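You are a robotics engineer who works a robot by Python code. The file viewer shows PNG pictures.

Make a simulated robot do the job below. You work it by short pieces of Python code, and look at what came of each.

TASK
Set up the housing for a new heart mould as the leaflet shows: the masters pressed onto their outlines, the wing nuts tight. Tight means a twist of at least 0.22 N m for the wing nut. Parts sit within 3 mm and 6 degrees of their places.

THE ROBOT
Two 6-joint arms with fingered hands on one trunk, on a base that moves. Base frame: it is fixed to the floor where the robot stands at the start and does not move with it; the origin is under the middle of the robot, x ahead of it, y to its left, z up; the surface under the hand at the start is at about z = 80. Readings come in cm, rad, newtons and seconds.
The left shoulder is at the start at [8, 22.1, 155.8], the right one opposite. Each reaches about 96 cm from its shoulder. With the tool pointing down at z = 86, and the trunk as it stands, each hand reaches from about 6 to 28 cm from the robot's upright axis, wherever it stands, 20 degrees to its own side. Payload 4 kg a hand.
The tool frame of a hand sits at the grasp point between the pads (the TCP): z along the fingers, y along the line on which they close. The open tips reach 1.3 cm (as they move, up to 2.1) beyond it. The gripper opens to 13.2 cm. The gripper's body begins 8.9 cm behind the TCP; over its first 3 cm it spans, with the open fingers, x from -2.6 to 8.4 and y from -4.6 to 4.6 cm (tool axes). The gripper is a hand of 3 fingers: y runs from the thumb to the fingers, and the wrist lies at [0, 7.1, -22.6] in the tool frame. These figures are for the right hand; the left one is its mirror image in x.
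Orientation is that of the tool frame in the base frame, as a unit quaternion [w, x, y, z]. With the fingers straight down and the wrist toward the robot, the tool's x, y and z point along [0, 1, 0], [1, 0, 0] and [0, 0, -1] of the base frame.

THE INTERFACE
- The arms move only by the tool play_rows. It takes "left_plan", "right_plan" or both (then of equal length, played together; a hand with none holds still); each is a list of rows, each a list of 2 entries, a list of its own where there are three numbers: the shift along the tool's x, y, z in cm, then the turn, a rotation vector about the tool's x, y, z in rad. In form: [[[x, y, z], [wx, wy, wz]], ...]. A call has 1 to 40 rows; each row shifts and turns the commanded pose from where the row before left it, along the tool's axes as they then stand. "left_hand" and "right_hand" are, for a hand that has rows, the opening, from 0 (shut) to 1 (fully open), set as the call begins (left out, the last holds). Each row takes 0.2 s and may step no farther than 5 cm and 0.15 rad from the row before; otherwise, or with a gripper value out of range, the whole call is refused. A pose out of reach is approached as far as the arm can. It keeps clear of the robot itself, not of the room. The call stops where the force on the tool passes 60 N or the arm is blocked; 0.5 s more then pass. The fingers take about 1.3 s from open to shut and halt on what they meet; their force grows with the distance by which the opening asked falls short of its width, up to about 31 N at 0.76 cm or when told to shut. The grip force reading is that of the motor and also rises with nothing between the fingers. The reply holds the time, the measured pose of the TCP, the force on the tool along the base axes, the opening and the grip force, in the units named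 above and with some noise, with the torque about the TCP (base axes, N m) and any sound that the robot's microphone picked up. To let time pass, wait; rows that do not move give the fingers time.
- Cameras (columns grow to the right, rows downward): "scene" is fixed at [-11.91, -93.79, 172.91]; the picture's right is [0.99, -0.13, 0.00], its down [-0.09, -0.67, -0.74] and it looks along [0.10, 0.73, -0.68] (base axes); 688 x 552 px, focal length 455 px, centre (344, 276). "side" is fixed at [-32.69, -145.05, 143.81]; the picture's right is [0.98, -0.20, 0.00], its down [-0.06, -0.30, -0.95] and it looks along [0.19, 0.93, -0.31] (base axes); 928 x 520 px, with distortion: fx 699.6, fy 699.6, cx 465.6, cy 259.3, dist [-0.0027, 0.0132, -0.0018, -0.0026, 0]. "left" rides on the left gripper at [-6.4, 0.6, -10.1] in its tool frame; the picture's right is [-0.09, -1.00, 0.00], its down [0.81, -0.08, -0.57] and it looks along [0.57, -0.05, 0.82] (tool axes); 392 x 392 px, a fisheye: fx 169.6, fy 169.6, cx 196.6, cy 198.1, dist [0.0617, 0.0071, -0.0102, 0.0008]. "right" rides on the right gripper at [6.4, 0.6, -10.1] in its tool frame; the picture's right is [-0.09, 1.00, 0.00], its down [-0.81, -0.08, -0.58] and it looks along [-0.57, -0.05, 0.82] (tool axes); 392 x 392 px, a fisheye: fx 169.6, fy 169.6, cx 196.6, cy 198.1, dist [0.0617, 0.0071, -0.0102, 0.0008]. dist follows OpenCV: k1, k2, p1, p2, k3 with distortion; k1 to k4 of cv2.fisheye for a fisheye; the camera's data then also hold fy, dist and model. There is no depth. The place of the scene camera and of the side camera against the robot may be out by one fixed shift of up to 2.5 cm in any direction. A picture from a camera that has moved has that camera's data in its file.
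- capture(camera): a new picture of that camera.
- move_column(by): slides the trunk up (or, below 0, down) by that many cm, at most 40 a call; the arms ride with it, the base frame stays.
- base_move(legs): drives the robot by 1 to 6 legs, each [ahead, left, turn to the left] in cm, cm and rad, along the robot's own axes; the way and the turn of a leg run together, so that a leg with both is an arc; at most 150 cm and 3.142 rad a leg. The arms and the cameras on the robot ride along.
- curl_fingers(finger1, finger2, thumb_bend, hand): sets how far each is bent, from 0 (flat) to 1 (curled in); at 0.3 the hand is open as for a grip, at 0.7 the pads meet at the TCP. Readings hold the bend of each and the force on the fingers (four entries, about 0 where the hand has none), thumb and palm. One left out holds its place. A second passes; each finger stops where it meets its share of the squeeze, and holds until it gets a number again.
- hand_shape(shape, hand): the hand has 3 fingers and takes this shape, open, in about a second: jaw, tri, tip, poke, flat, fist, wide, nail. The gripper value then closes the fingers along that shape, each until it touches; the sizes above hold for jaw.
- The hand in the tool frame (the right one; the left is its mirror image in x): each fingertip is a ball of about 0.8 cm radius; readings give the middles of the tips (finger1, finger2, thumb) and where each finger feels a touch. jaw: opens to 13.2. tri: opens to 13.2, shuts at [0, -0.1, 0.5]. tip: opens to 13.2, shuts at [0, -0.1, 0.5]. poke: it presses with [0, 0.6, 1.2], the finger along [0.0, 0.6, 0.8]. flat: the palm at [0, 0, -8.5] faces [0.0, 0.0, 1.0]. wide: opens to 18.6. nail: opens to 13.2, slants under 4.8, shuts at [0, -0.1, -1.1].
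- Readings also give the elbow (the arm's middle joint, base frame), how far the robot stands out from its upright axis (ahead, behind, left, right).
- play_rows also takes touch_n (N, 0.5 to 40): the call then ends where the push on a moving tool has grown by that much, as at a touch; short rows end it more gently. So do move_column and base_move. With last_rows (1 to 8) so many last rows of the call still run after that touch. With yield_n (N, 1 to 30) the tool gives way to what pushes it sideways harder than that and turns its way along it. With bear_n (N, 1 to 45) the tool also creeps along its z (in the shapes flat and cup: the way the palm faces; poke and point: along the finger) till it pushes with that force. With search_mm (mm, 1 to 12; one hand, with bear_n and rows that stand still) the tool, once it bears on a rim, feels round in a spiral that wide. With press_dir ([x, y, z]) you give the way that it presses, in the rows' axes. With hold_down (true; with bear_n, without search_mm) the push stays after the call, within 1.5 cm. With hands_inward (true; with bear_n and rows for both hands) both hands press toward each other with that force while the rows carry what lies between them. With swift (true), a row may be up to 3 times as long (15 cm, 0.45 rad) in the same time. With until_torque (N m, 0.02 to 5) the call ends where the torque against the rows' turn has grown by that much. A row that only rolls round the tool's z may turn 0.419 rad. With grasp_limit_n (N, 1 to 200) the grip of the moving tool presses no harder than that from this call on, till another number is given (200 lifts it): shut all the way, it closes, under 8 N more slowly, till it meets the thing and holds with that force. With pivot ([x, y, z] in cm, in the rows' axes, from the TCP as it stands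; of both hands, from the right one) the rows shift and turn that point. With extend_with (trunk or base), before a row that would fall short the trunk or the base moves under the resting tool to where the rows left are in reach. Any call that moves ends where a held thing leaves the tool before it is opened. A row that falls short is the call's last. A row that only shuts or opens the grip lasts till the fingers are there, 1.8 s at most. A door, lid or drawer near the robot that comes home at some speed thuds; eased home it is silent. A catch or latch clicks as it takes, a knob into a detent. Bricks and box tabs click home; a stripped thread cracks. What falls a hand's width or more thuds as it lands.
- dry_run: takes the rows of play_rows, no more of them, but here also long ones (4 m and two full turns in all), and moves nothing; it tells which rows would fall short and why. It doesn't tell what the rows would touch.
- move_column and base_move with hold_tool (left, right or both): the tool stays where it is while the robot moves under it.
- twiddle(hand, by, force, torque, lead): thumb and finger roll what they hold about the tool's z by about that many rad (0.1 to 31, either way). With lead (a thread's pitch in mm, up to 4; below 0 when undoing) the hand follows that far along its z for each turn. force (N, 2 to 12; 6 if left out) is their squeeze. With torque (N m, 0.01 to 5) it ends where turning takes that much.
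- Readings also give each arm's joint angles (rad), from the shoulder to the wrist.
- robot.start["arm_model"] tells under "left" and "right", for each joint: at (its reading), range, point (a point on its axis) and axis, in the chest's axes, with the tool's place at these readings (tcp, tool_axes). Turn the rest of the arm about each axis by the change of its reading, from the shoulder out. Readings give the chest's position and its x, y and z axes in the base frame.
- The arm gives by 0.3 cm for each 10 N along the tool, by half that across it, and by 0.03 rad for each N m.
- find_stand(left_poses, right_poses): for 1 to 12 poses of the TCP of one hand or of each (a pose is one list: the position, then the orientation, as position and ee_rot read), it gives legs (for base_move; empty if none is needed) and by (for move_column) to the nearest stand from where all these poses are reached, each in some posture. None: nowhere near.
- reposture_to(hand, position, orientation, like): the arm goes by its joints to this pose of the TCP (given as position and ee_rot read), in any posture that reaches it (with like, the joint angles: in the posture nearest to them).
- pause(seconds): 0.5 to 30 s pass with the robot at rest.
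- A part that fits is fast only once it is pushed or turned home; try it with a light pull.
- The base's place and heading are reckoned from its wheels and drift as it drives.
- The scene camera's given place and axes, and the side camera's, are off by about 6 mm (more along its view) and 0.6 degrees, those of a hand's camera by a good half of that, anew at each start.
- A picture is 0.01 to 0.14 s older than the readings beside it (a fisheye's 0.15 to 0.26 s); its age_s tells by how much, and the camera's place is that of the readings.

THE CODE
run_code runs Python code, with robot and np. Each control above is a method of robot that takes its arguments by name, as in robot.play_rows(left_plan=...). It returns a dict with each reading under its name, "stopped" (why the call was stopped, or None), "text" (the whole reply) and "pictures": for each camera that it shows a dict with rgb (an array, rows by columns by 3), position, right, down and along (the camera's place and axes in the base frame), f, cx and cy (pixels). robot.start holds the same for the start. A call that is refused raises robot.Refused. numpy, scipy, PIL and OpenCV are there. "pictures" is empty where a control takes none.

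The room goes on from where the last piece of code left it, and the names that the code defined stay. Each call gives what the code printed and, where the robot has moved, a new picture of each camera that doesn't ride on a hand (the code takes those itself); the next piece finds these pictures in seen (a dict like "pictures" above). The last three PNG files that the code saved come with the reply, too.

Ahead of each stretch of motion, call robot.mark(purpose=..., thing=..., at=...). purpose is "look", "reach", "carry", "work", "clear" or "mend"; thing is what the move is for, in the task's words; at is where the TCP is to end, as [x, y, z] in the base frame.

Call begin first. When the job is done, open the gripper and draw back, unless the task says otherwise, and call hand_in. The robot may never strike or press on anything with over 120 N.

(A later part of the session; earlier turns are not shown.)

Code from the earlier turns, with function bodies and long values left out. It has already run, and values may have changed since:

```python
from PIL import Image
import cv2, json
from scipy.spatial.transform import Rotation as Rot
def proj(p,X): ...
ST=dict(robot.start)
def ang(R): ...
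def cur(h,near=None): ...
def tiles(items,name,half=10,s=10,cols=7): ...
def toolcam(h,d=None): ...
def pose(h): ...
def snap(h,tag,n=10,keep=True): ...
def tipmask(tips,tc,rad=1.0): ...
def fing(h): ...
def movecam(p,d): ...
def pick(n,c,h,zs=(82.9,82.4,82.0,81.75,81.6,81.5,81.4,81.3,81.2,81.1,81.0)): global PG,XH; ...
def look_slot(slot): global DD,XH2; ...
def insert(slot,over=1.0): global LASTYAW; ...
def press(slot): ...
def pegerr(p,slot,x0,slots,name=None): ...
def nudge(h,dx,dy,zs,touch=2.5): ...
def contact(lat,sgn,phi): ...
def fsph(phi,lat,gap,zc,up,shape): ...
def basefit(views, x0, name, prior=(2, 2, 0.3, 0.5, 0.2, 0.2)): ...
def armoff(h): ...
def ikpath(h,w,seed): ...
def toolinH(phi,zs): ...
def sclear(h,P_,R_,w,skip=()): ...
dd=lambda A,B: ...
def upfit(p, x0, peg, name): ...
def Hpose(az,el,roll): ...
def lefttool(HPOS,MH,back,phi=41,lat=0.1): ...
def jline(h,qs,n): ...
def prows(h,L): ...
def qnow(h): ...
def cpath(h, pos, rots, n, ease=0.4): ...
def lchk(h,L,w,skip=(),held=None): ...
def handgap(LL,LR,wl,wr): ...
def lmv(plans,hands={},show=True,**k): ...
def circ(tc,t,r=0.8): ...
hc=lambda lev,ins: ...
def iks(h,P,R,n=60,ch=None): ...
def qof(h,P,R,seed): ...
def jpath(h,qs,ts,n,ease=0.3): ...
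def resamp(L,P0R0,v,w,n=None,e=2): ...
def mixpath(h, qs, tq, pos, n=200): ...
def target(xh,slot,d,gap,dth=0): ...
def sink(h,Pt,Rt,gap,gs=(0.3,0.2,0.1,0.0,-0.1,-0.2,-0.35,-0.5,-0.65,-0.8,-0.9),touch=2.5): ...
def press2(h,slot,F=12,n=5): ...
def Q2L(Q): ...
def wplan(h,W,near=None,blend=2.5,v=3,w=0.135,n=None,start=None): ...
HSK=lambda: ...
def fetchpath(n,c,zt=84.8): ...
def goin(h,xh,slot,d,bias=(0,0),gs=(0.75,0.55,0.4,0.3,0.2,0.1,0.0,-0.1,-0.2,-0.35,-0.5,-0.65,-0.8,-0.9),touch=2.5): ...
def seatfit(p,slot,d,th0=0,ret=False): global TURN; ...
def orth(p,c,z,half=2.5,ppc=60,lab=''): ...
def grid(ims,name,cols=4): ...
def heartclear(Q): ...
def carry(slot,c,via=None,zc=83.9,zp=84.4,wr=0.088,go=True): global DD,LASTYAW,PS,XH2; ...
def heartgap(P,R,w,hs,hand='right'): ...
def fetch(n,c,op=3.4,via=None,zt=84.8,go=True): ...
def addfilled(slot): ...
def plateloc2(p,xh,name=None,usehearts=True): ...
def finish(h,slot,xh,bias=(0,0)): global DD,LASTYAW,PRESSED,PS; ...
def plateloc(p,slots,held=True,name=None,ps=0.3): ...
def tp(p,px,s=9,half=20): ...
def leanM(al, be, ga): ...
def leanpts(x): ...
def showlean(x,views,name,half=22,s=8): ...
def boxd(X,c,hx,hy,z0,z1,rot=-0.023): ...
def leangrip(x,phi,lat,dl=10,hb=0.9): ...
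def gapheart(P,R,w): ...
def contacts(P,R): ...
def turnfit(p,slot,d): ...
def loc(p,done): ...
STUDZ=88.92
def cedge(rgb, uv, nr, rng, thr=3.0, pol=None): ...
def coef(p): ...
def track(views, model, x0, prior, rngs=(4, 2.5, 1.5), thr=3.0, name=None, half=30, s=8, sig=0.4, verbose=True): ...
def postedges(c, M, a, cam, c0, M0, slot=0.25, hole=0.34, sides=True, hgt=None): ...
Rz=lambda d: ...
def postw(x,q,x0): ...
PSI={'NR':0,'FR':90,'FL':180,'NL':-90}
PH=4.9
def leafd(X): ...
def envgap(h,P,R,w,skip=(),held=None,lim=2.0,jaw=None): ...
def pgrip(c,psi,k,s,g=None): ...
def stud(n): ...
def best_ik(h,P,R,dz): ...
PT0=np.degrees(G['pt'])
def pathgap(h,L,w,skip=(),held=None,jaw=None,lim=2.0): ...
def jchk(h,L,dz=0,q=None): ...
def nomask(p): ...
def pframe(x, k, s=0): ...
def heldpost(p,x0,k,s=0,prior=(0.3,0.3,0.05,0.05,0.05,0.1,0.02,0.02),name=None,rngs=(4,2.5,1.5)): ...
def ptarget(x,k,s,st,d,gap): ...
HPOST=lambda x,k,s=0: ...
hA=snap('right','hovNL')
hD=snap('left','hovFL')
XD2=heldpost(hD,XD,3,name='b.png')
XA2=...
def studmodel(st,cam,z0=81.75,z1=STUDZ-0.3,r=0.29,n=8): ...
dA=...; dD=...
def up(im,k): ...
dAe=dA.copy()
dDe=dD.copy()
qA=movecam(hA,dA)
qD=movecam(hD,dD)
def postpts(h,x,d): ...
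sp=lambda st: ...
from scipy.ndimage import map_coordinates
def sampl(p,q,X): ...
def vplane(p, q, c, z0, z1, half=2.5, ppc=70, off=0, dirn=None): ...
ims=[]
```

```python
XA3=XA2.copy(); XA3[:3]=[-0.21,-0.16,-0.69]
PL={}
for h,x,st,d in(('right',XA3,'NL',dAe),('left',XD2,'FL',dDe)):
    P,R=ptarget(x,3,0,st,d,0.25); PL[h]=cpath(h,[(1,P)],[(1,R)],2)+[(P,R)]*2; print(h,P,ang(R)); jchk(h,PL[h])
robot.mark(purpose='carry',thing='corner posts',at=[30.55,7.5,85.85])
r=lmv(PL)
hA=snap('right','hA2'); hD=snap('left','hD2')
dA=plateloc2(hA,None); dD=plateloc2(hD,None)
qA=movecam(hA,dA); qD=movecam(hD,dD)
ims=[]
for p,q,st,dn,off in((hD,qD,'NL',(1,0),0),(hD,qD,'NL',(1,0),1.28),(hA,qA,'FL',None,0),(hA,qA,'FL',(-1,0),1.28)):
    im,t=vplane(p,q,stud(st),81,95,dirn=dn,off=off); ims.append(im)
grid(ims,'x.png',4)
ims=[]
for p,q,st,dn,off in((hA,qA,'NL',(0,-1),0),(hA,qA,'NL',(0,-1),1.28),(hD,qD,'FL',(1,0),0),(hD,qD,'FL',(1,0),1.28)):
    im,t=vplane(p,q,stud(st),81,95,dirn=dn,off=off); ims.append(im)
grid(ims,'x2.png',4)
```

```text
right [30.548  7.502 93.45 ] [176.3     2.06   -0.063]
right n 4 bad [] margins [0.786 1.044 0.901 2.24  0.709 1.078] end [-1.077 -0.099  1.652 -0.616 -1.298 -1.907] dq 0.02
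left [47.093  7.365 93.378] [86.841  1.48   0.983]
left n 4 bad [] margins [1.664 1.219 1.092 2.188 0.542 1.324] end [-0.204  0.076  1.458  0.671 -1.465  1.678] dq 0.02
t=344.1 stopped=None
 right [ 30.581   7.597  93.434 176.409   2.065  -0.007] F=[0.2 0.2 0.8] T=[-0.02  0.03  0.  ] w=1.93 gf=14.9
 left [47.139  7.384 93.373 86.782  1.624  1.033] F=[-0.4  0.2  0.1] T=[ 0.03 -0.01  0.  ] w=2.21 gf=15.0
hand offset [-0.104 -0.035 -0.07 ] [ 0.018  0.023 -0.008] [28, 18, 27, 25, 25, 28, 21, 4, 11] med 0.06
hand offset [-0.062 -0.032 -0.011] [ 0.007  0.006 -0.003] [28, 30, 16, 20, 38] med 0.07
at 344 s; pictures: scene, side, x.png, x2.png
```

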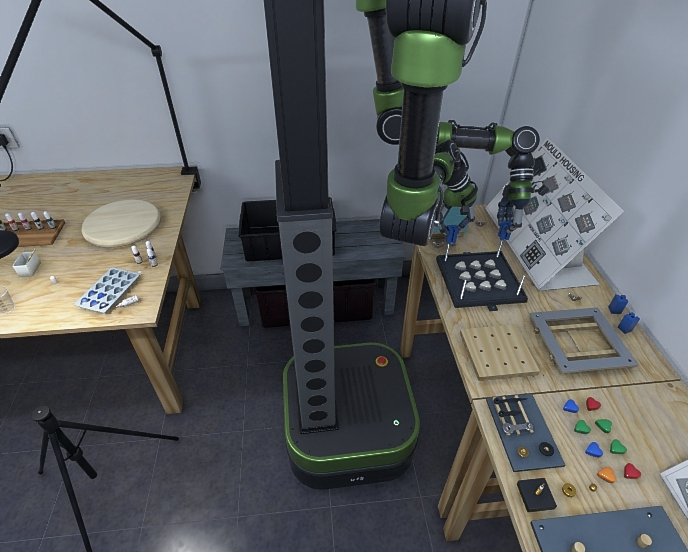

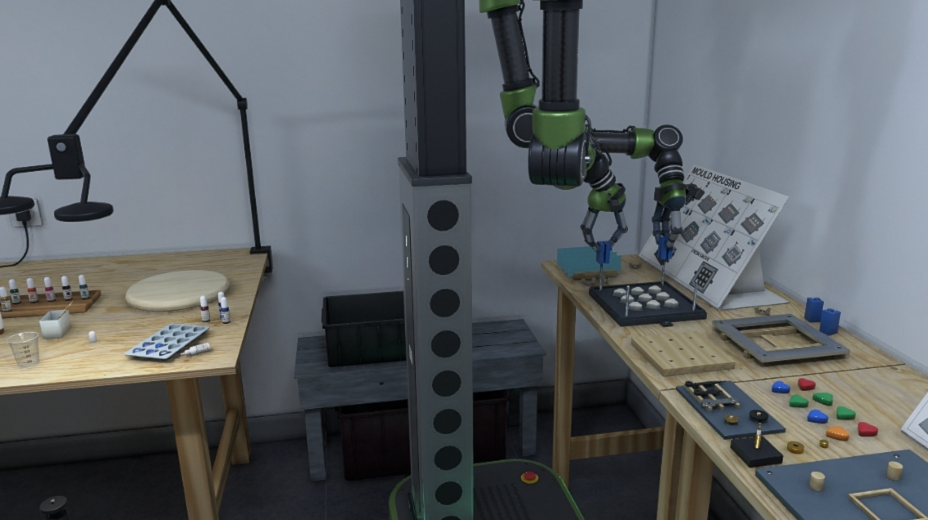

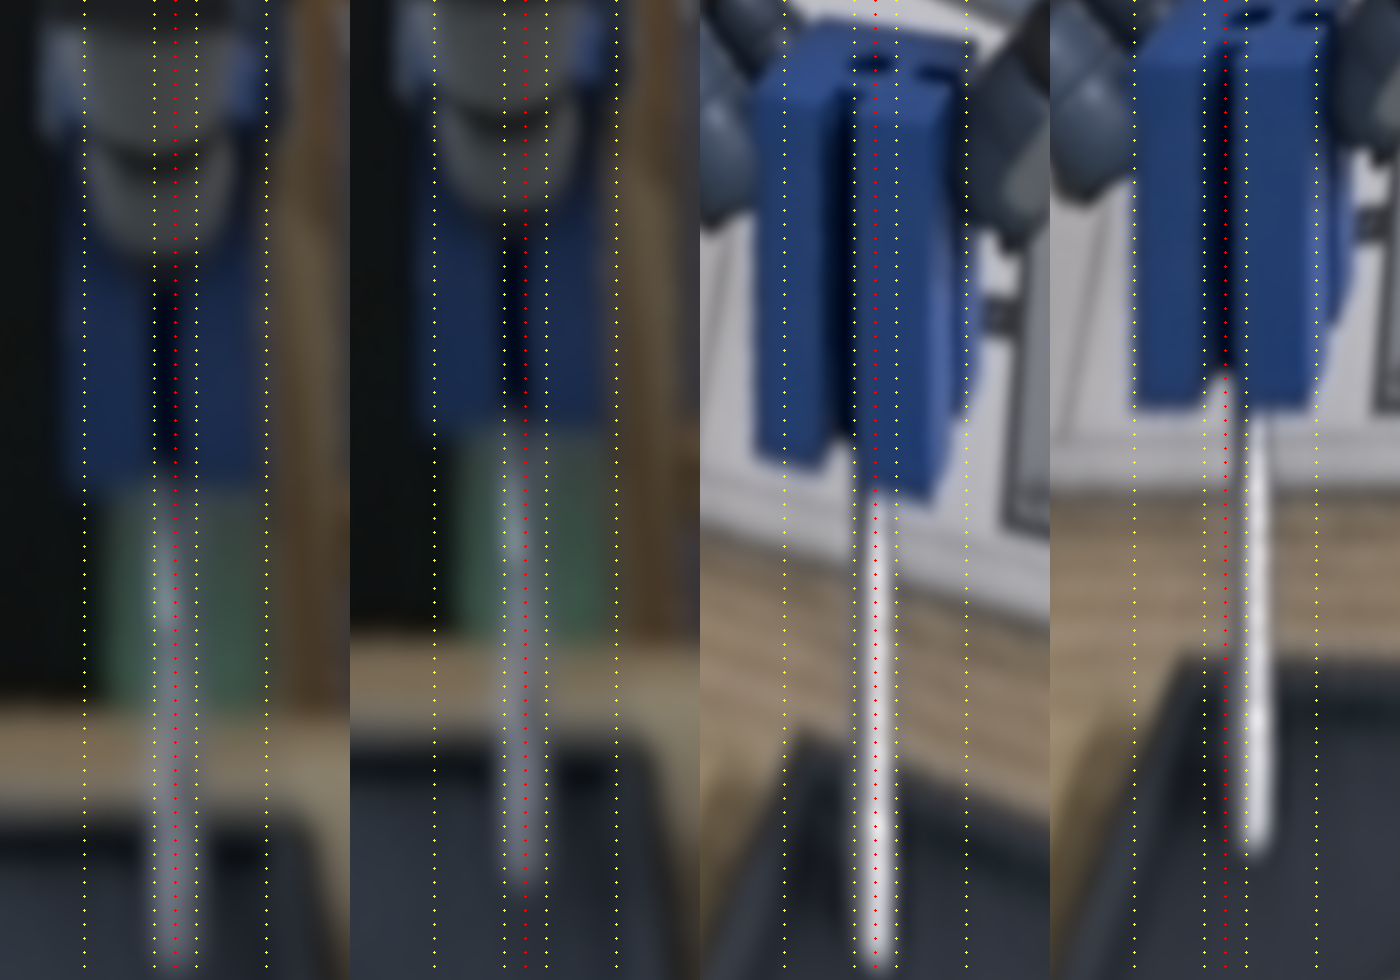

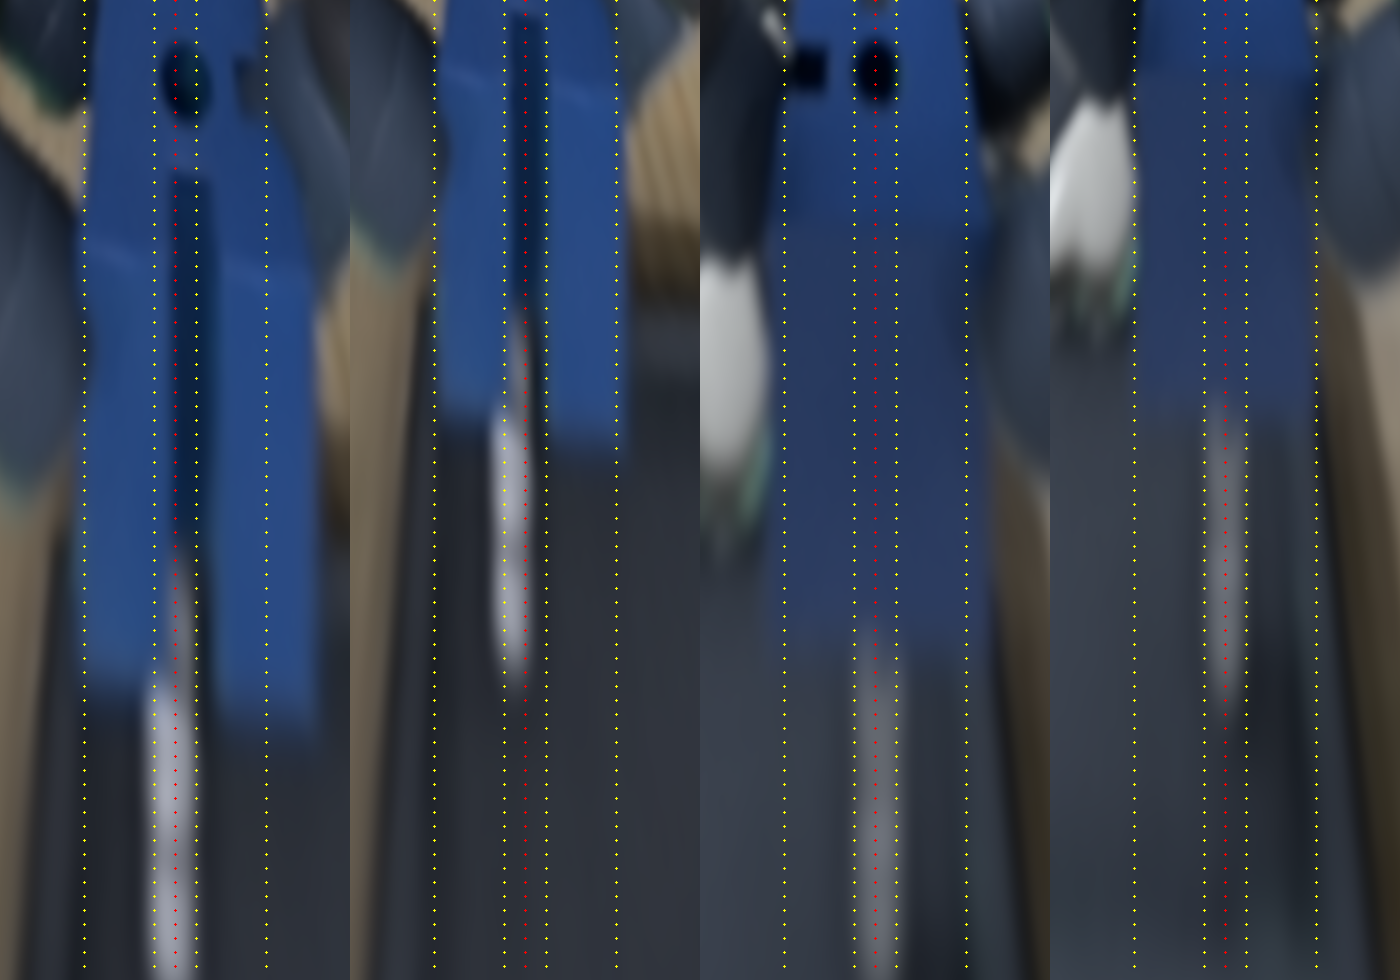

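```python
def postedges2(c,M,a,cam,c0,M0,hole=0.34,slot=0.25):
    X,T=postedges(c,M,a,cam,c0,M0,hole=hole); v=M0.T@(cam-c0); X2=[];T2=[]
    for k in range(2):
        n=np.array([np.cos(k*np.pi/2),np.sin(k*np.pi/2),0]); t=np.array([-n[1],n[0],0])
        if v@n-1.25>2.0:
            for sg in(1,-1):
                for z in np.linspace(0.4,3.6,8): X2.append(n*a+t*sg*slot-[0,0,z]); T2.append([0,0,1.])
    if X2: X=np.vstack([X,np.array(X2)@M.T+c]); T=np.vstack([T,np.array(T2)@M.T])
    return X,T
def wpost(st):
    def fr(x): return np.r_[stud(st)+x[:2],x[2]],Rot.from_rotvec([x[3],x[4],0]).as_matrix()@Rz(PSI[st]+PT0+np.degrees(x[5]))
    def mod(x,q,x0): return postedges2(*fr(x),x[6],q['position'],*fr(x0),hole=x[7],slot=x[8])
    return fr,mod
def wtipmask(h,q,d,r=0.95):
    P,R=pose(h); T=np.array(ST[h+'_fingertips'])@R.T+P+d[:3]; out=[]
    for t in T:
        for up_ in(0,0.8,1.6): 
            c=t+R@np.array([0,np.sign((t-P)@R[:,1])*up_*0.7,-up_*0.7]); u=proj(q,c); dist=np.linalg.norm(c-q['position']); out.append((u,170*r/dist))
    return lambda e:all(np.linalg.norm(e-u)>rr for u,rr in out)
frA,modA=wpost('NL')
xa=track([(hA,qA,tipmask(hA['tips'],toolcam('right'),0.95)),(hD,qD,wtipmask('right',qD,dA))],modA,[0.15,-0.05,94.05,0,0,-0.04,1.28,0.33,0.25],[0.3,0.3,0.1,0.05,0.05,0.1,0.02,0.02,0.03],rngs=(2.5,1.5,1.2),name='x.png',half=45,s=8)
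c,M=frA(xa); print('A bottom',c-M[:,2]*PH-np.r_[stud('NL'),STUDZ],np.degrees(xa[3:6]))
frD,modD=wpost('FL')
xd=track([(hD,qD,tipmask(hD['tips'],toolcam('left'),0.95)),(hA,qA,wtipmask('left',qA,dD))],modD,[0.0,0.0,94.05,0,0,0,1.28,0.33,0.25],[0.3,0.3,0.1,0.05,0.05,0.1,0.02,0.02,0.03],rngs=(2.5,1.5,1.2),name='x2.png',half=45,s=8)
c,M=frD(xd); print('D bottom',c-M[:,2]*PH-np.r_[stud('FL'),STUDZ],np.degrees(xd[3:6])); fing('right'); fing('left')
```

```text
fit [ 0.139 -0.106 94.046  0.006 -0.002 -0.068  1.303  0.351  0.234] n [68, 33] med px 0.21 in 0.92
A bottom [ 0.147 -0.075  0.226] [ 0.354 -0.092 -3.887]
fit [ 0.019  0.046 94.045  0.     0.003 -0.019  1.281  0.315  0.234] n [60, 91] med px 0.2 in 0.91
D bottom [0.004 0.047 0.225] [ 0.012  0.168 -1.096]
 ff [6.6, 5.8, 0.1, 0.1, 44.4, 0.1] tips [[1.2, 1.63, 0.5], [-1.2, 1.61, 0.5], [0.01, -1.55, 0.29]] ['right_touch: [[1.24, 1.0, 0.46], [-1.1, 1.0, 0.43], [-0.01, -1.46, 0.26]]'] []
 ff [7.3, 7.1, 0.0, 0.0, 15.5, 0.0] tips [[-1.21, 1.88, 0.57], [1.2, 1.75, 0.42], [-0.03, -1.86, 0.33]] ['left_touch: [[-1.21, 1.3, 0.51], [1.13, 1.26, 0.48], [0.03, -1.37, 0.46]]'] []
at 344 s; pictures: x.png, x2.png
```

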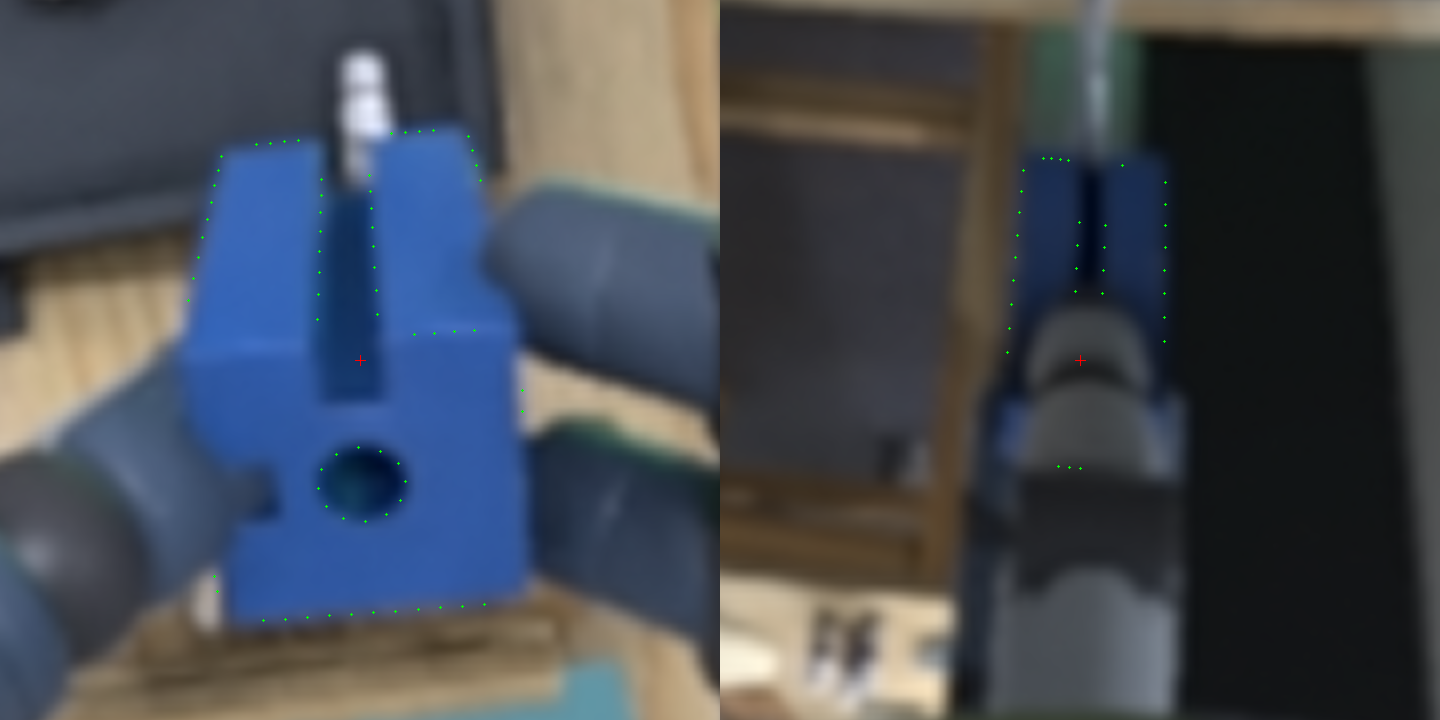

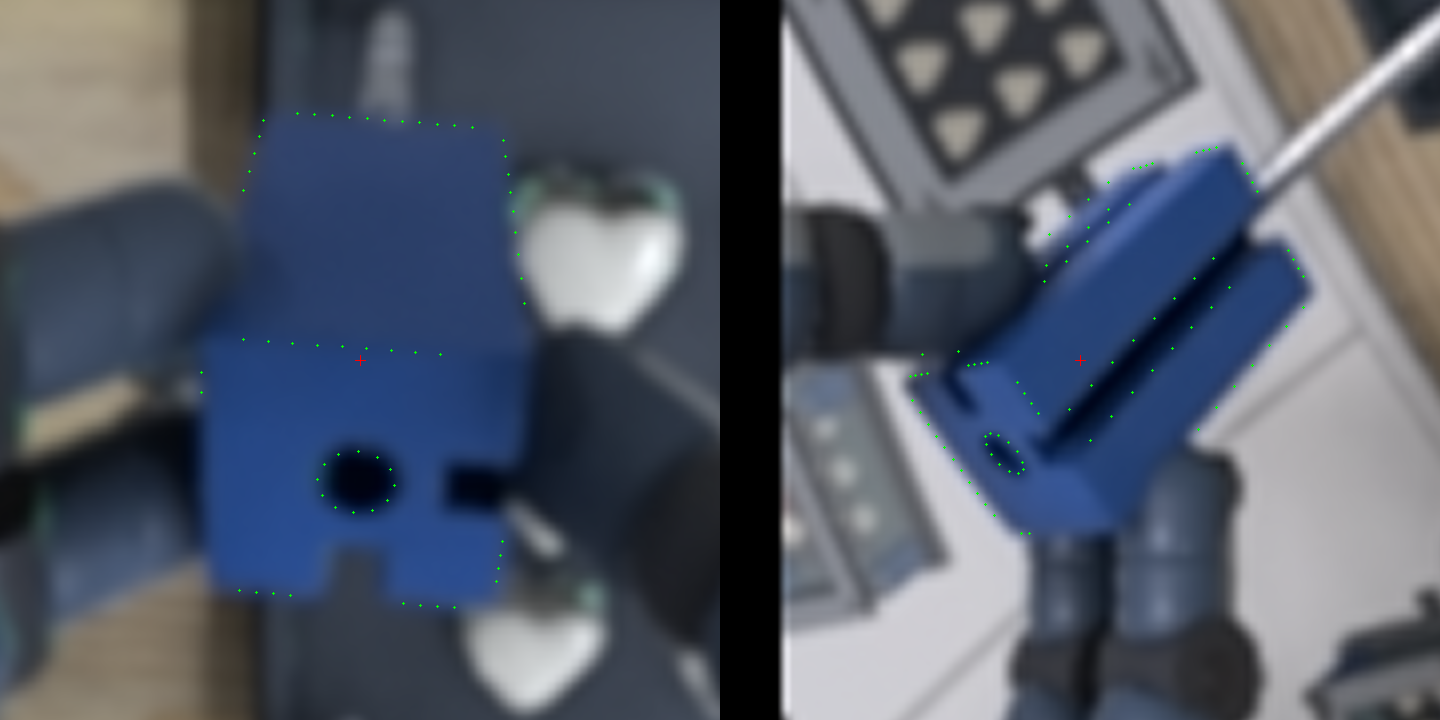

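```python
PL={}
for h,dxy,dyaw,st in(('right',[-0.19,0.035],3.9,'NL'),('left',[0,0],1.1,'FL')):
    P,R=pose(h); d=dA if h=='right' else dD; ax=np.r_[stud(st)-d[:2],0]
    P1=Rz(dyaw)@(P-ax)+ax+np.r_[dxy,0]; R1=Rz(dyaw)@R
    PL[h]=[(P1,R1),(P1,R1)]+[(P1-[0,0,z],R1) for z in(0.2,0.4,0.65,1.0,1.5,2.5,3.5,4.5,5.5,6.4,7.0,7.3,7.55,7.75,7.9)]
    jchk(h,PL[h])
r=lmv(PL,touch_n=6); fing('right'); fing('left')
```

```text
right n 17 bad [] margins [0.791 1.042 0.903 2.201 0.749 1.033] end [-1.076 -0.057  1.371 -0.661 -1.065 -1.815] dq 0.06
left n 17 bad [] margins [1.662 1.228 1.106 2.159 0.552 1.307] end [-0.205  0.139  1.142  0.703 -1.259  1.531] dq 0.04
t=346.0 stopped=stopped in row 7 (left hand): the force on the tool changed by as much as was asked; the commanded pose now lies on the row's line, as far along as the tool got
 right [ 30.509   7.696  92.758 179.98    2.187   0.037] F=[-0.1 -0.4 -1.1] T=[-0.03 -0.03 -0.04] w=1.92 gf=15.3
 left [47.094  7.403 93.07  87.644  1.655  1.173] F=[0.  0.7 1.6] T=[-0.02  0.01 -0.03] w=2.09 gf=14.6
 ff [6.6, 5.8, 0.1, 0.0, 44.8, 0.1] tips [[1.2, 1.63, 0.5], [-1.2, 1.61, 0.5], [0.01, -1.55, 0.29]] ['right_touch: [[1.24, 1.17, 0.36], [-1.1, 0.96, 0.43], [0.0, -1.49, 0.38]]'] []
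 ff [5.9, 7.7, 0.0, 0.1, 92.6, 0.1] tips [[-1.24, 1.61, 0.43], [1.17, 1.6, 0.45], [0.05, -1.53, 0.2]] ['left_touch: [[-1.17, 1.03, 0.45], [1.21, 1.05, 0.35], [0.1, -1.49, 0.07]]'] []
at 346 s; pictures: scene, side
```

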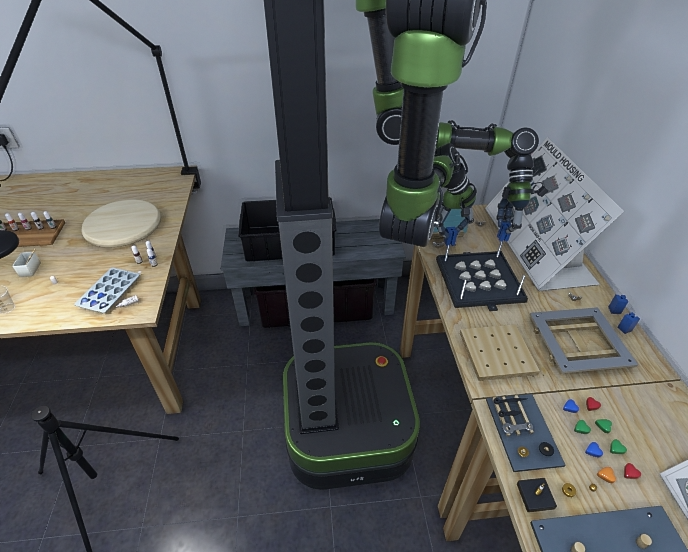

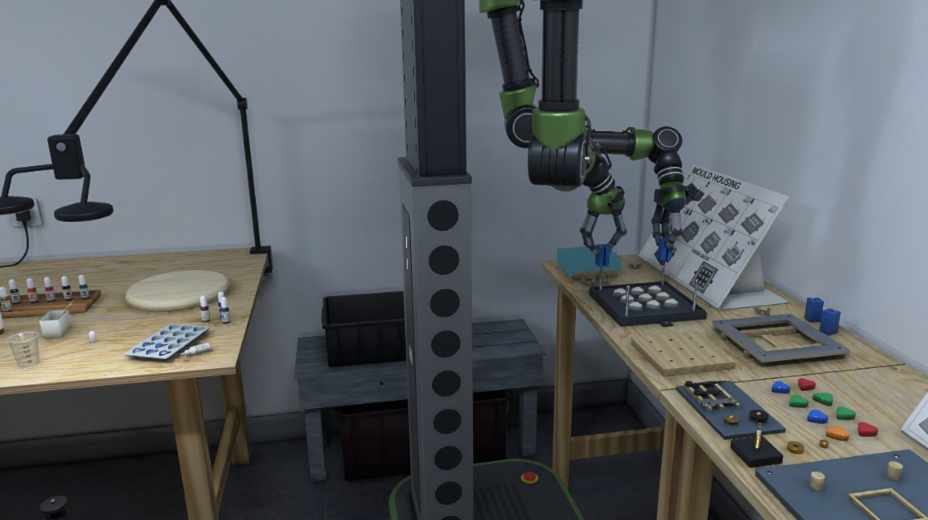

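```python
hA=snap('right','hA3'); hD=snap('left','hD3')
dA=plateloc2(hA,None); dD=plateloc2(hD,None)
qA=movecam(hA,dA); qD=movecam(hD,dD)
xd=track([(hD,qD,tipmask(hD['tips'],toolcam('left'),0.95)),(hA,qA,wtipmask('left',qA,dD))],modD,[0.0,0.0,93.85,0,0,0,1.28,0.33,0.24],[0.3,0.3,0.15,0.05,0.05,0.1,0.02,0.02,0.03],rngs=(4,2.5,1.5,1.2),name='x2.png',half=45,s=8)
c,M=frD(xd); print('D bottom',c-M[:,2]*PH-np.r_[stud('FL'),STUDZ],np.degrees(xd[3:6]))
xa=track([(hA,qA,tipmask(hA['tips'],toolcam('right'),0.95)),(hD,qD,wtipmask('right',qD,dA))],modA,[0.0,0.0,93.37,0,0,0,1.28,0.33,0.25],[0.3,0.3,0.1,0.05,0.05,0.1,0.02,0.02,0.03],rngs=(2.5,1.5,1.2),name='x.png',half=45,s=8)
c,M=frA(xa); print('A bottom',c-M[:,2]*PH-np.r_[stud('NL'),STUDZ],np.degrees(xa[3:6]))
ims=[]
for p,q,st,dn,off in((hD,qD,'FL',(1,0),0),(hD,qD,'FL',(1,0),1.28),(hA,qA,'FL',None,0),(hA,qA,'FL',(-1,0),1.28)):
    im,t=vplane(p,q,stud(st),81,95,dirn=dn,off=off); ims.append(im)
grid(ims,'x3.png',4)
```

```text
hand offset [-0.211 -0.087 -0.207] [ 0.     0.015 -0.006] [29, 29, 25, 26, 19, 25, 11, 14] med 0.06
hand offset [-0.026 -0.062 -0.06 ] [ 0.005 -0.013  0.004] [28, 31, 16, 17, 39] med 0.05
fit [ 0.019 -0.217 93.809 -0.006  0.062 -0.024  1.281  0.318  0.229] n [56, 85] med px 0.21 in 0.92
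D bottom [-0.284 -0.248 -0.001] [-0.363  3.546 -1.373]
fit [-0.053  0.028 93.132 -0.    -0.008 -0.017  1.318  0.343  0.203] n [69, 38] med px 0.18 in 0.94
A bottom [-0.012  0.028 -0.688] [-0.    -0.479 -1.002]
at 346 s; pictures: x2.png, x.png, x3.png
```

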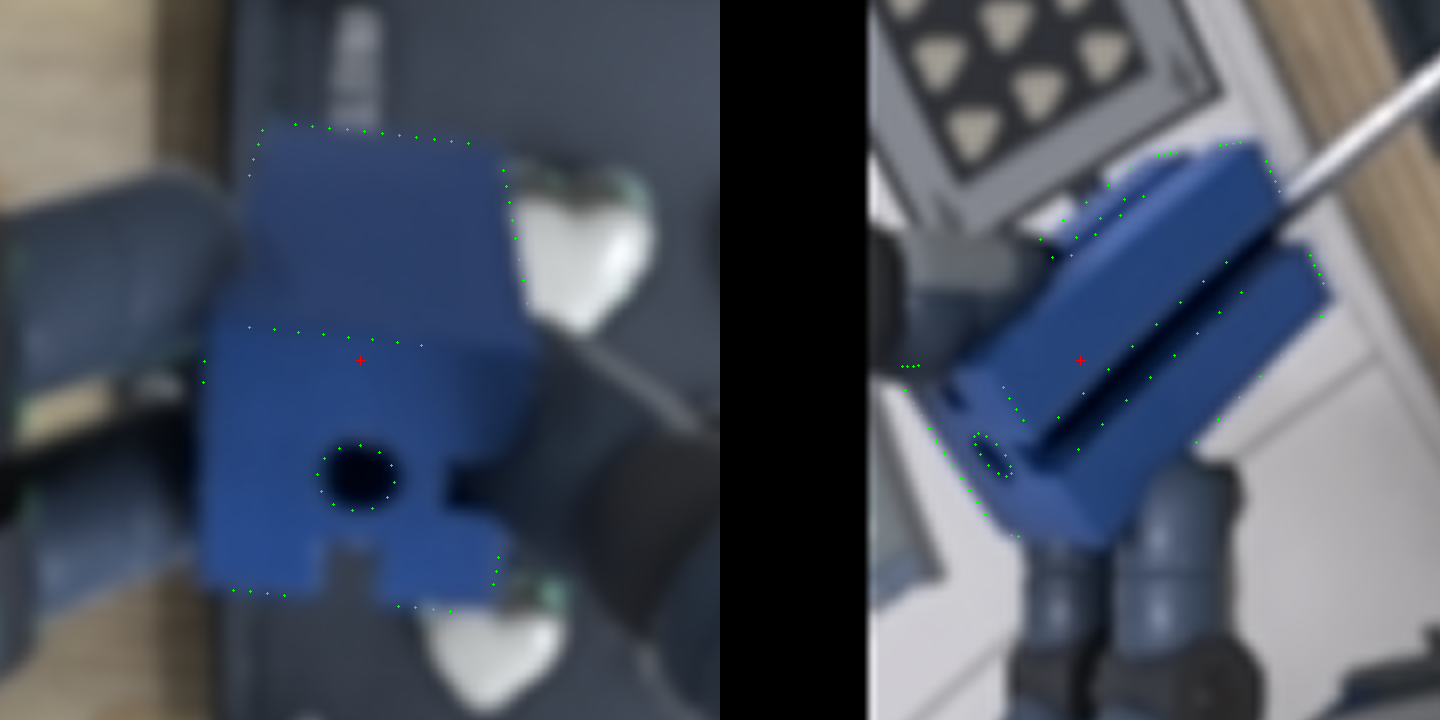

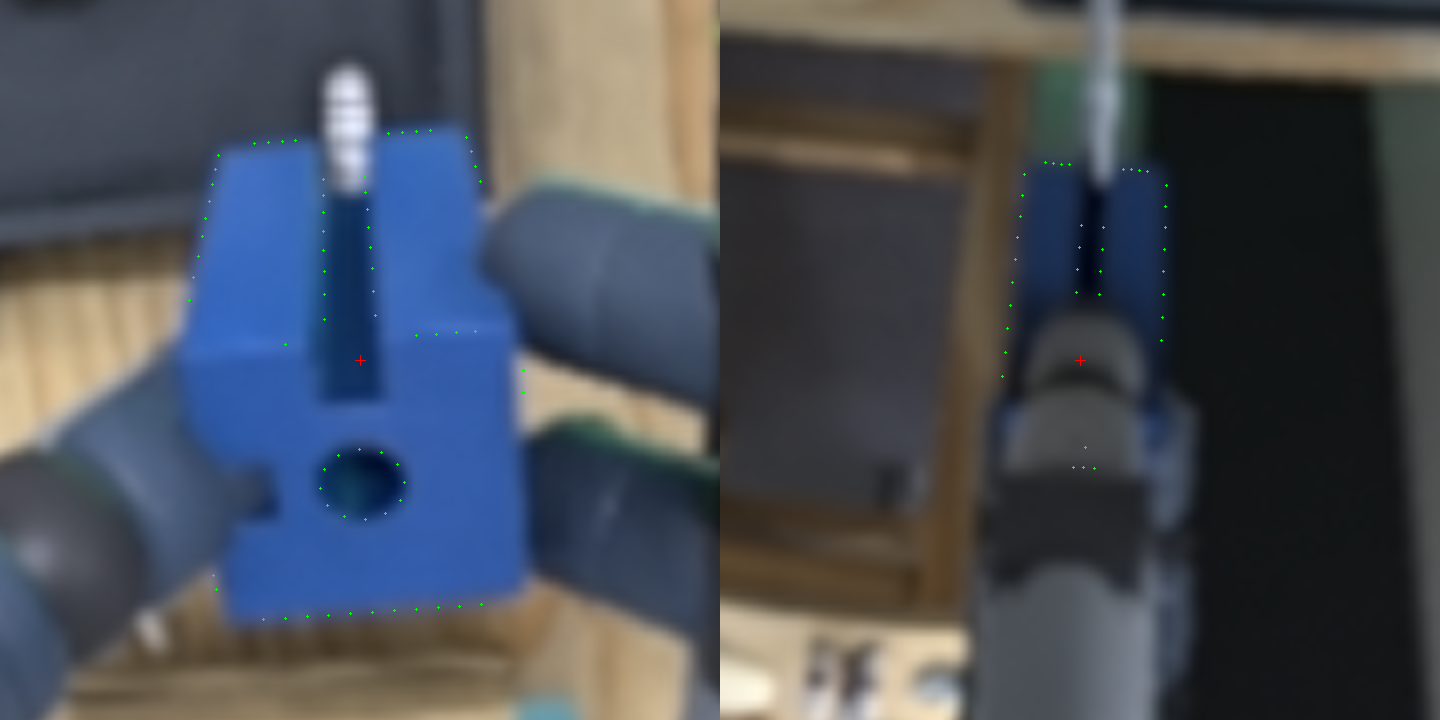

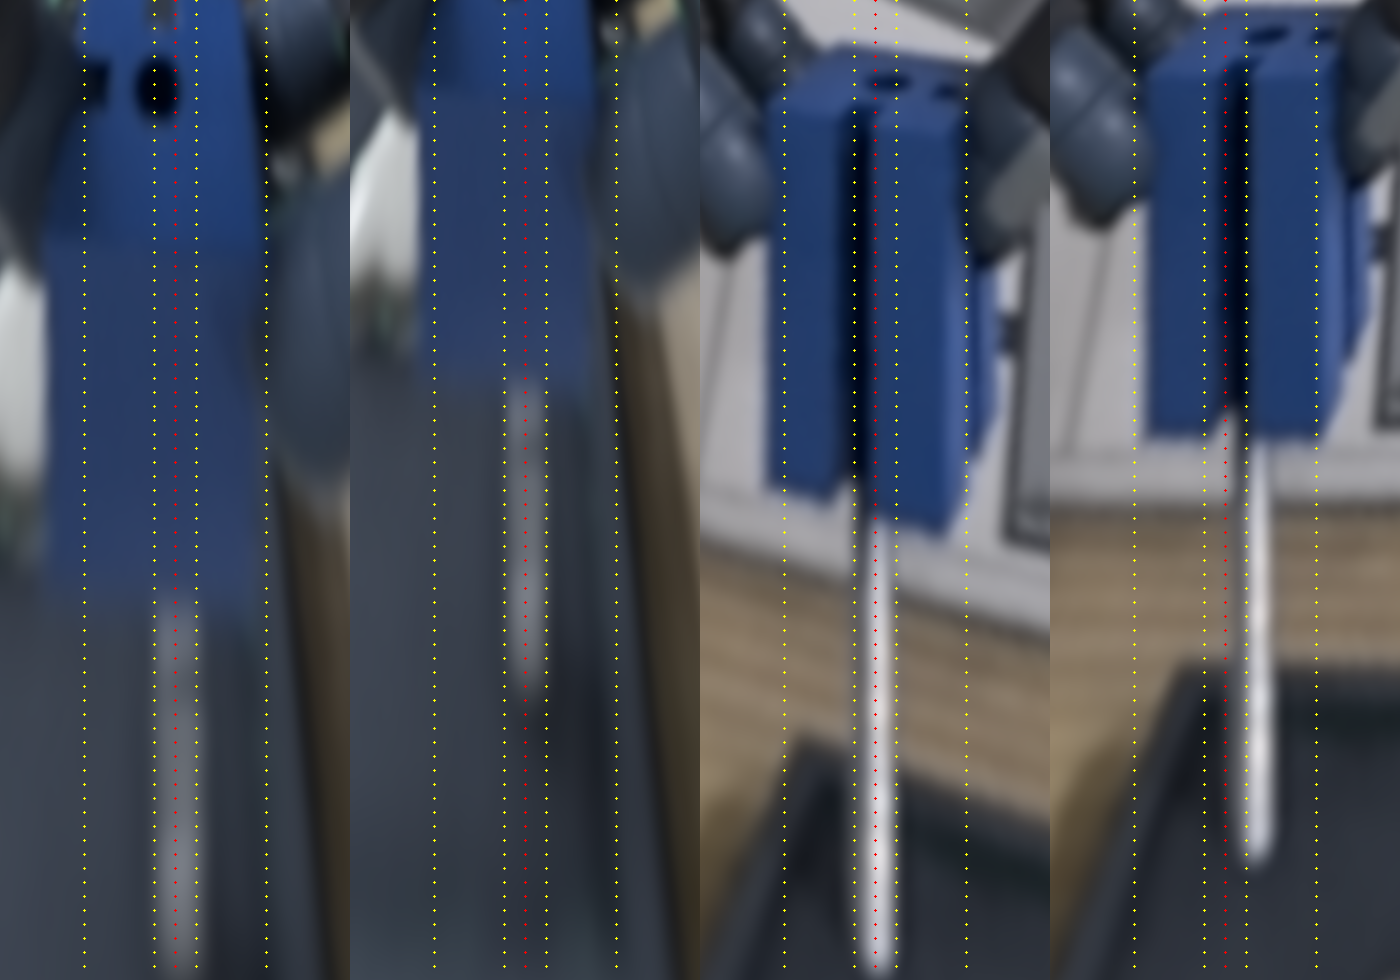

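```python
def postfix(h,fr,x,st,d,gap,soff=(0,0)):
    # the tool pose that stands the held post upright, square and centred over its stud
    P,R=pose(h); c,M=fr(x); b=c-M[:,2]*PH; Q=Rz(PSI[st]+PT0)@M.T; bt=np.r_[stud(st)+soff,STUDZ+gap]
    return Q@(P+d[:3]-b)+bt-d[:3],Q@R
P1,R1=postfix('left',frD,xd,'FL',dD,0.15,(0,0.03)); P0,R0=pose('left'); print(P1,ang(R1))
L=[(P0+[0,0,0.2],R0),(P1+[0,0,0.05],R1),(P1,R1),(P1,R1)]
robot.mark(purpose='mend',thing='corner post',at=P1.tolist())
r=lmv({'left':L},grasp_limit_n=10); fing('left')
def lookD(z):
    global hA,hD,dA,dD,qA,qD,xd
    hA=snap('right','hA4',keep=False); hD=snap('left','hD4',keep=False)
    dA=plateloc2(hA,None); dD=plateloc2(hD,None); qA=movecam(hA,dA); qD=movecam(hD,dD)
    xd=track([(hD,qD,tipmask(hD['tips'],toolcam('left'),0.95)),(hA,qA,wtipmask('left',qA,dD))],modD,[0.0,0.0,z,0,0,0,1.28,0.33,0.24],[0.3,0.3,0.15,0.05,0.05,0.1,0.02,0.02,0.03],rngs=(4,2.5,1.5,1.2),name='x2.png',half=45,s=8)
    c,M=frD(xd); print('D bottom',c-M[:,2]*PH-np.r_[stud('FL'),STUDZ],np.degrees(xd[3:6]))
lookD(93.97)
```

```text
[47.119  7.657 93.237] [89.135  2.16  -2.358]
t=347.2 stopped=None
 left [47.13   7.69  93.15  89.3    2.129 -2.397] F=[ 0.5  0.5 -1. ] T=[ 0.    0.03 -0.01] w=1.95 gf=10.2
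 ff [3.5, 4.9, 0.1, 0.0, 91.8, 0.0] tips [[-1.24, 1.61, 0.43], [1.22, 1.6, 0.53], [0.04, -1.73, 0.37]] ['left_touch: [[-1.2, 1.04, 0.38], [1.16, 1.04, 0.38], [0.14, -1.46, 0.08]]'] []
hand offset [-0.293 -0.105 -0.045] [-0.004  0.018 -0.008] [29, 9, 29, 25, 26, 22, 24, 11, 14] med 0.06
hand offset [-0.131 -0.052  0.009] [0.006 0.019 0.005] [27, 30, 10, 34, 1] med 0.06
fit [-0.034  0.034 93.938  0.011  0.029 -0.01   1.28   0.318  0.235] n [59, 85] med px 0.26 in 0.9
D bottom [-0.174  0.088  0.12 ] [ 0.634  1.645 -0.574]
at 347 s; pictures: scene, side, x2.png
```

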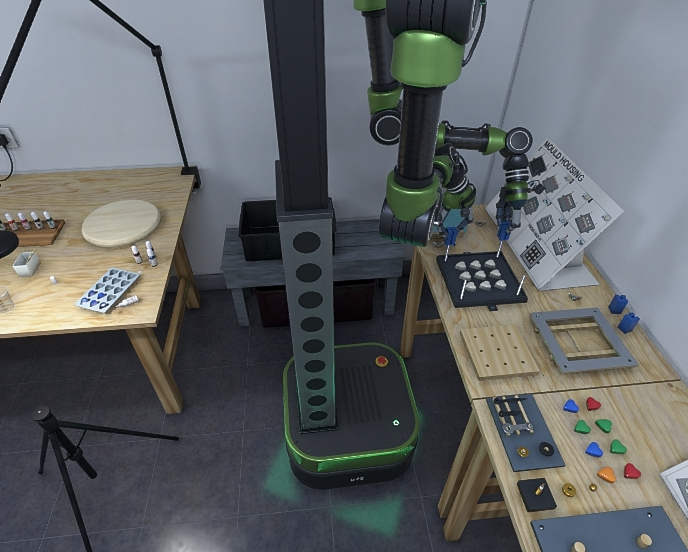

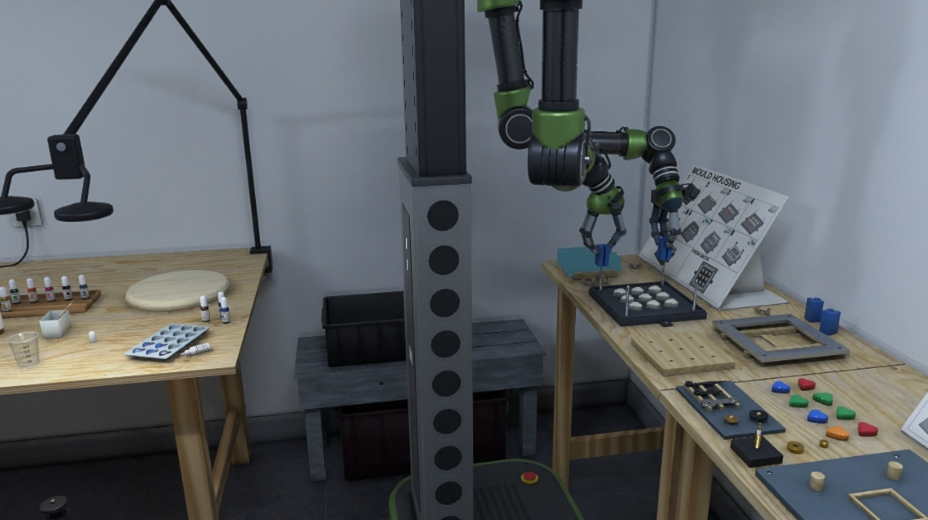

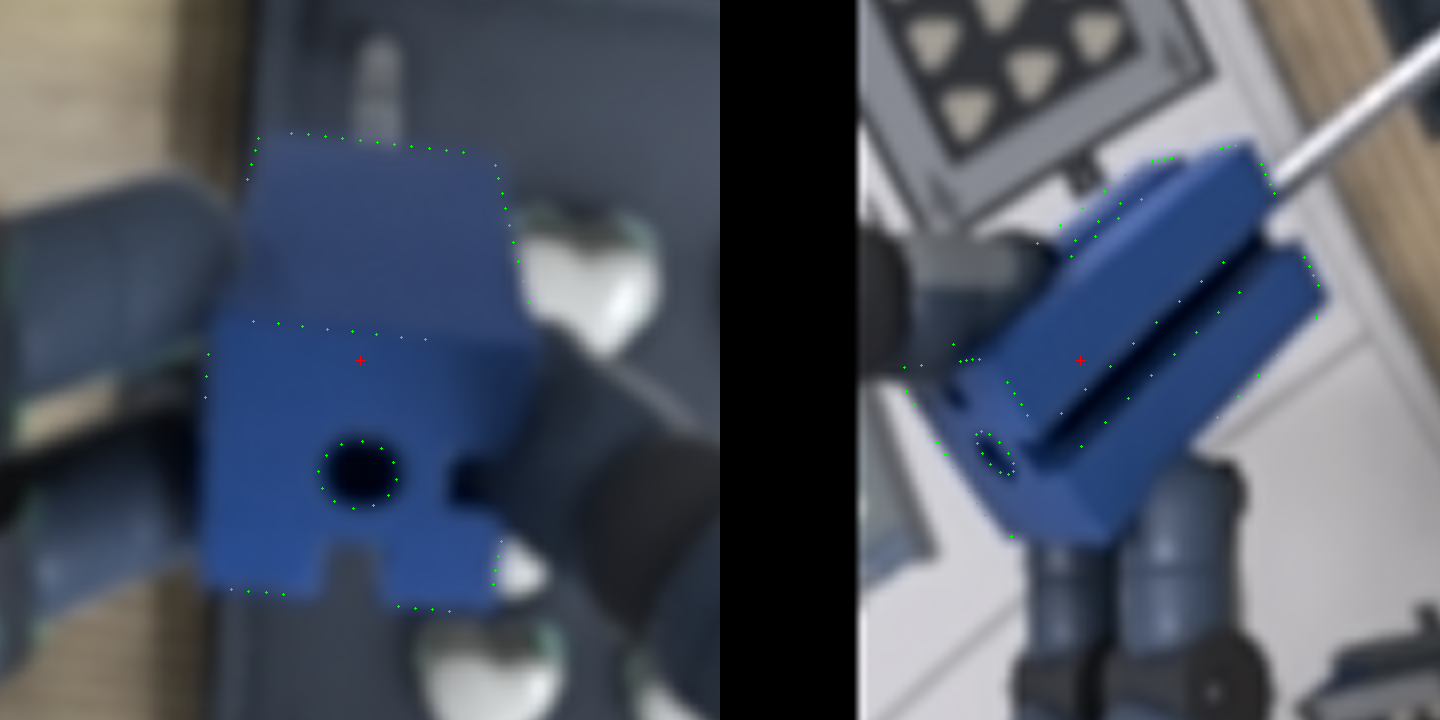

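```python
P1,R1=postfix('left',frD,xd,'FL',dD,0.12,(0,0.03)); print(P1,ang(R1))
zs=np.array([0,0,0.15,0.35,0.6,1.0,1.5,2.5,3.5,4.5,5.5,6.3,6.9,7.2,7.45,7.65,7.8])
PL={'left':[(P1-[0,0,z],R1) for z in zs]}
P,R=pose('right'); PL['right']=[(P-[0,0,max(0,z-0.65)],R) for z in zs]
robot.mark(purpose='carry',thing='corner posts',at=(P1-[0,0,7.4]).tolist())
r=lmv(PL,touch_n=6); fing('right'); fing('left')
```

```text
[47.183  7.678 93.151] [89.927  1.514 -4.05 ]
t=352.1 stopped=stopped in row 17 (left hand): the force on the tool changed by as much as was asked; the commanded pose now lies on the row's line, as far along as the tool got
 left [47.213  7.609 85.885 89.956  1.388 -3.828] F=[-0.3  2.5 -0.9] T=[0.01 0.   0.01] w=1.84 gf=10.1
 right [ 30.496   7.725  85.981 179.986   2.114   0.098] F=[-0.2  2.   0.5] T=[ 0.04 -0.03  0.  ] w=1.84 gf=15.2
 ff [6.4, 5.5, 0.0, 0.0, 44.1, 0.1] tips [[1.2, 1.6, 0.42], [-1.22, 1.53, 0.36], [0.03, -1.63, 0.28]] ['right_touch: [[1.2, 1.03, 0.39], [-1.08, 0.98, 0.43], [-0.05, -1.58, 0.35]]'] []
 ff [3.6, 4.9, 0.0, 0.0, 91.1, 0.1] tips [[-1.24, 1.61, 0.43], [1.22, 1.6, 0.53], [0.06, -1.72, 0.44]] ['left_touch: [[-1.2, 1.04, 0.39], [1.24, 0.94, 0.54], [0.04, -1.47, 0.16]]'] []
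at 352 s; pictures: scene, side
```

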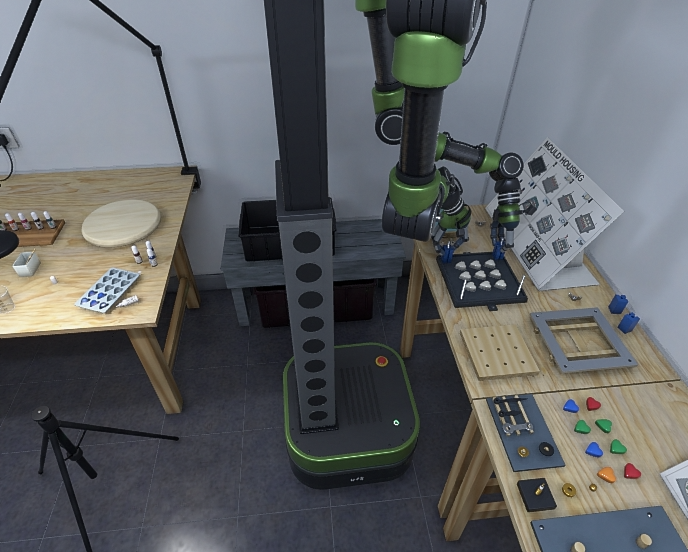

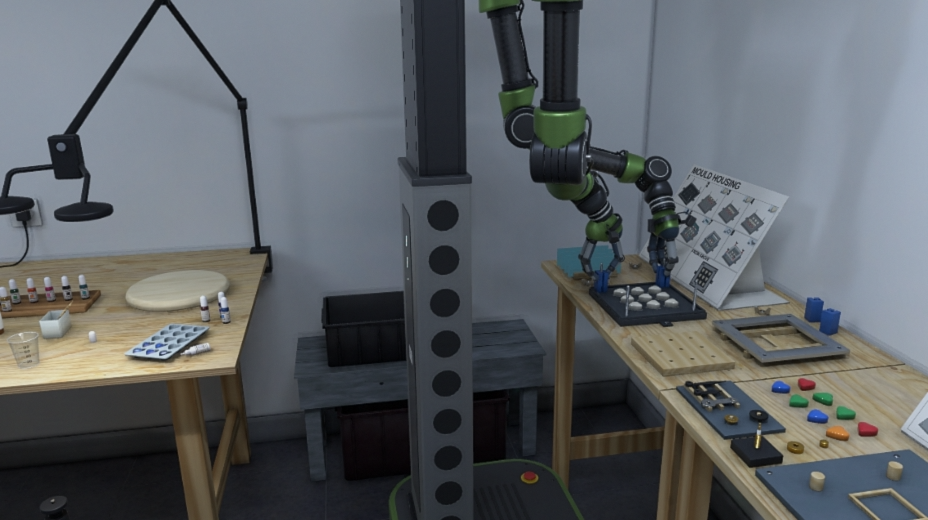

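```python
hA=snap('right','hA5'); hD=snap('left','hD5')
dA=plateloc2(hA,None); dD=plateloc2(hD,None); qA=movecam(hA,dA); qD=movecam(hD,dD)
xd=track([(hD,qD,tipmask(hD['tips'],toolcam('left'),0.95)),(hA,qA,wtipmask('left',qA,dD))],modD,[0.0,0.0,86.58,0,0,0,1.28,0.33,0.24],[0.1,0.1,0.15,0.01,0.01,0.1,0.02,0.02,0.03],rngs=(3,2,1.5,1.2),name='x2.png',half=45,s=8)
print('D',xd[:3],np.degrees(xd[3:6]))
xa=track([(hA,qA,tipmask(hA['tips'],toolcam('right'),0.95)),(hD,qD,wtipmask('right',qD,dA))],modA,[0.0,0.0,86.58,0,0,0,1.28,0.33,0.24],[0.1,0.1,0.15,0.01,0.01,0.1,0.02,0.02,0.03],rngs=(3,2,1.5,1.2),name='x.png',half=45,s=8)
print('A',xa[:3],np.degrees(xa[3:6]))
Image.fromarray(np.hstack([up(hA['rgb'],2),up(hD['rgb'],2)])).save('hov.png')
```

```text
hand offset [-0.204 -0.119 -0.053] [ 0.001  0.014 -0.023] [12, 35, 32, 32, 29, 30] med 0.07
hand offset [-0.12  -0.027  0.025] [-0.004  0.004 -0.02 ] [26, 46, 48, 43] med 0.06
fit [ 0.037 -0.039 86.626 -0.003  0.024  0.022  1.287  0.227  0.232] n [53, 85] med px 0.22 in 0.85
D [ 0.037 -0.039 86.626] [-0.155  1.379  1.285]
fit [ 0.003 -0.001 86.46   0.001  0.004 -0.019  1.313  0.311  0.218] n [69, 40] med px 0.31 in 0.83
A [ 0.003 -0.001 86.46 ] [ 0.05   0.204 -1.117]
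at 352 s; pictures: x2.png, x.png, hov.png
```

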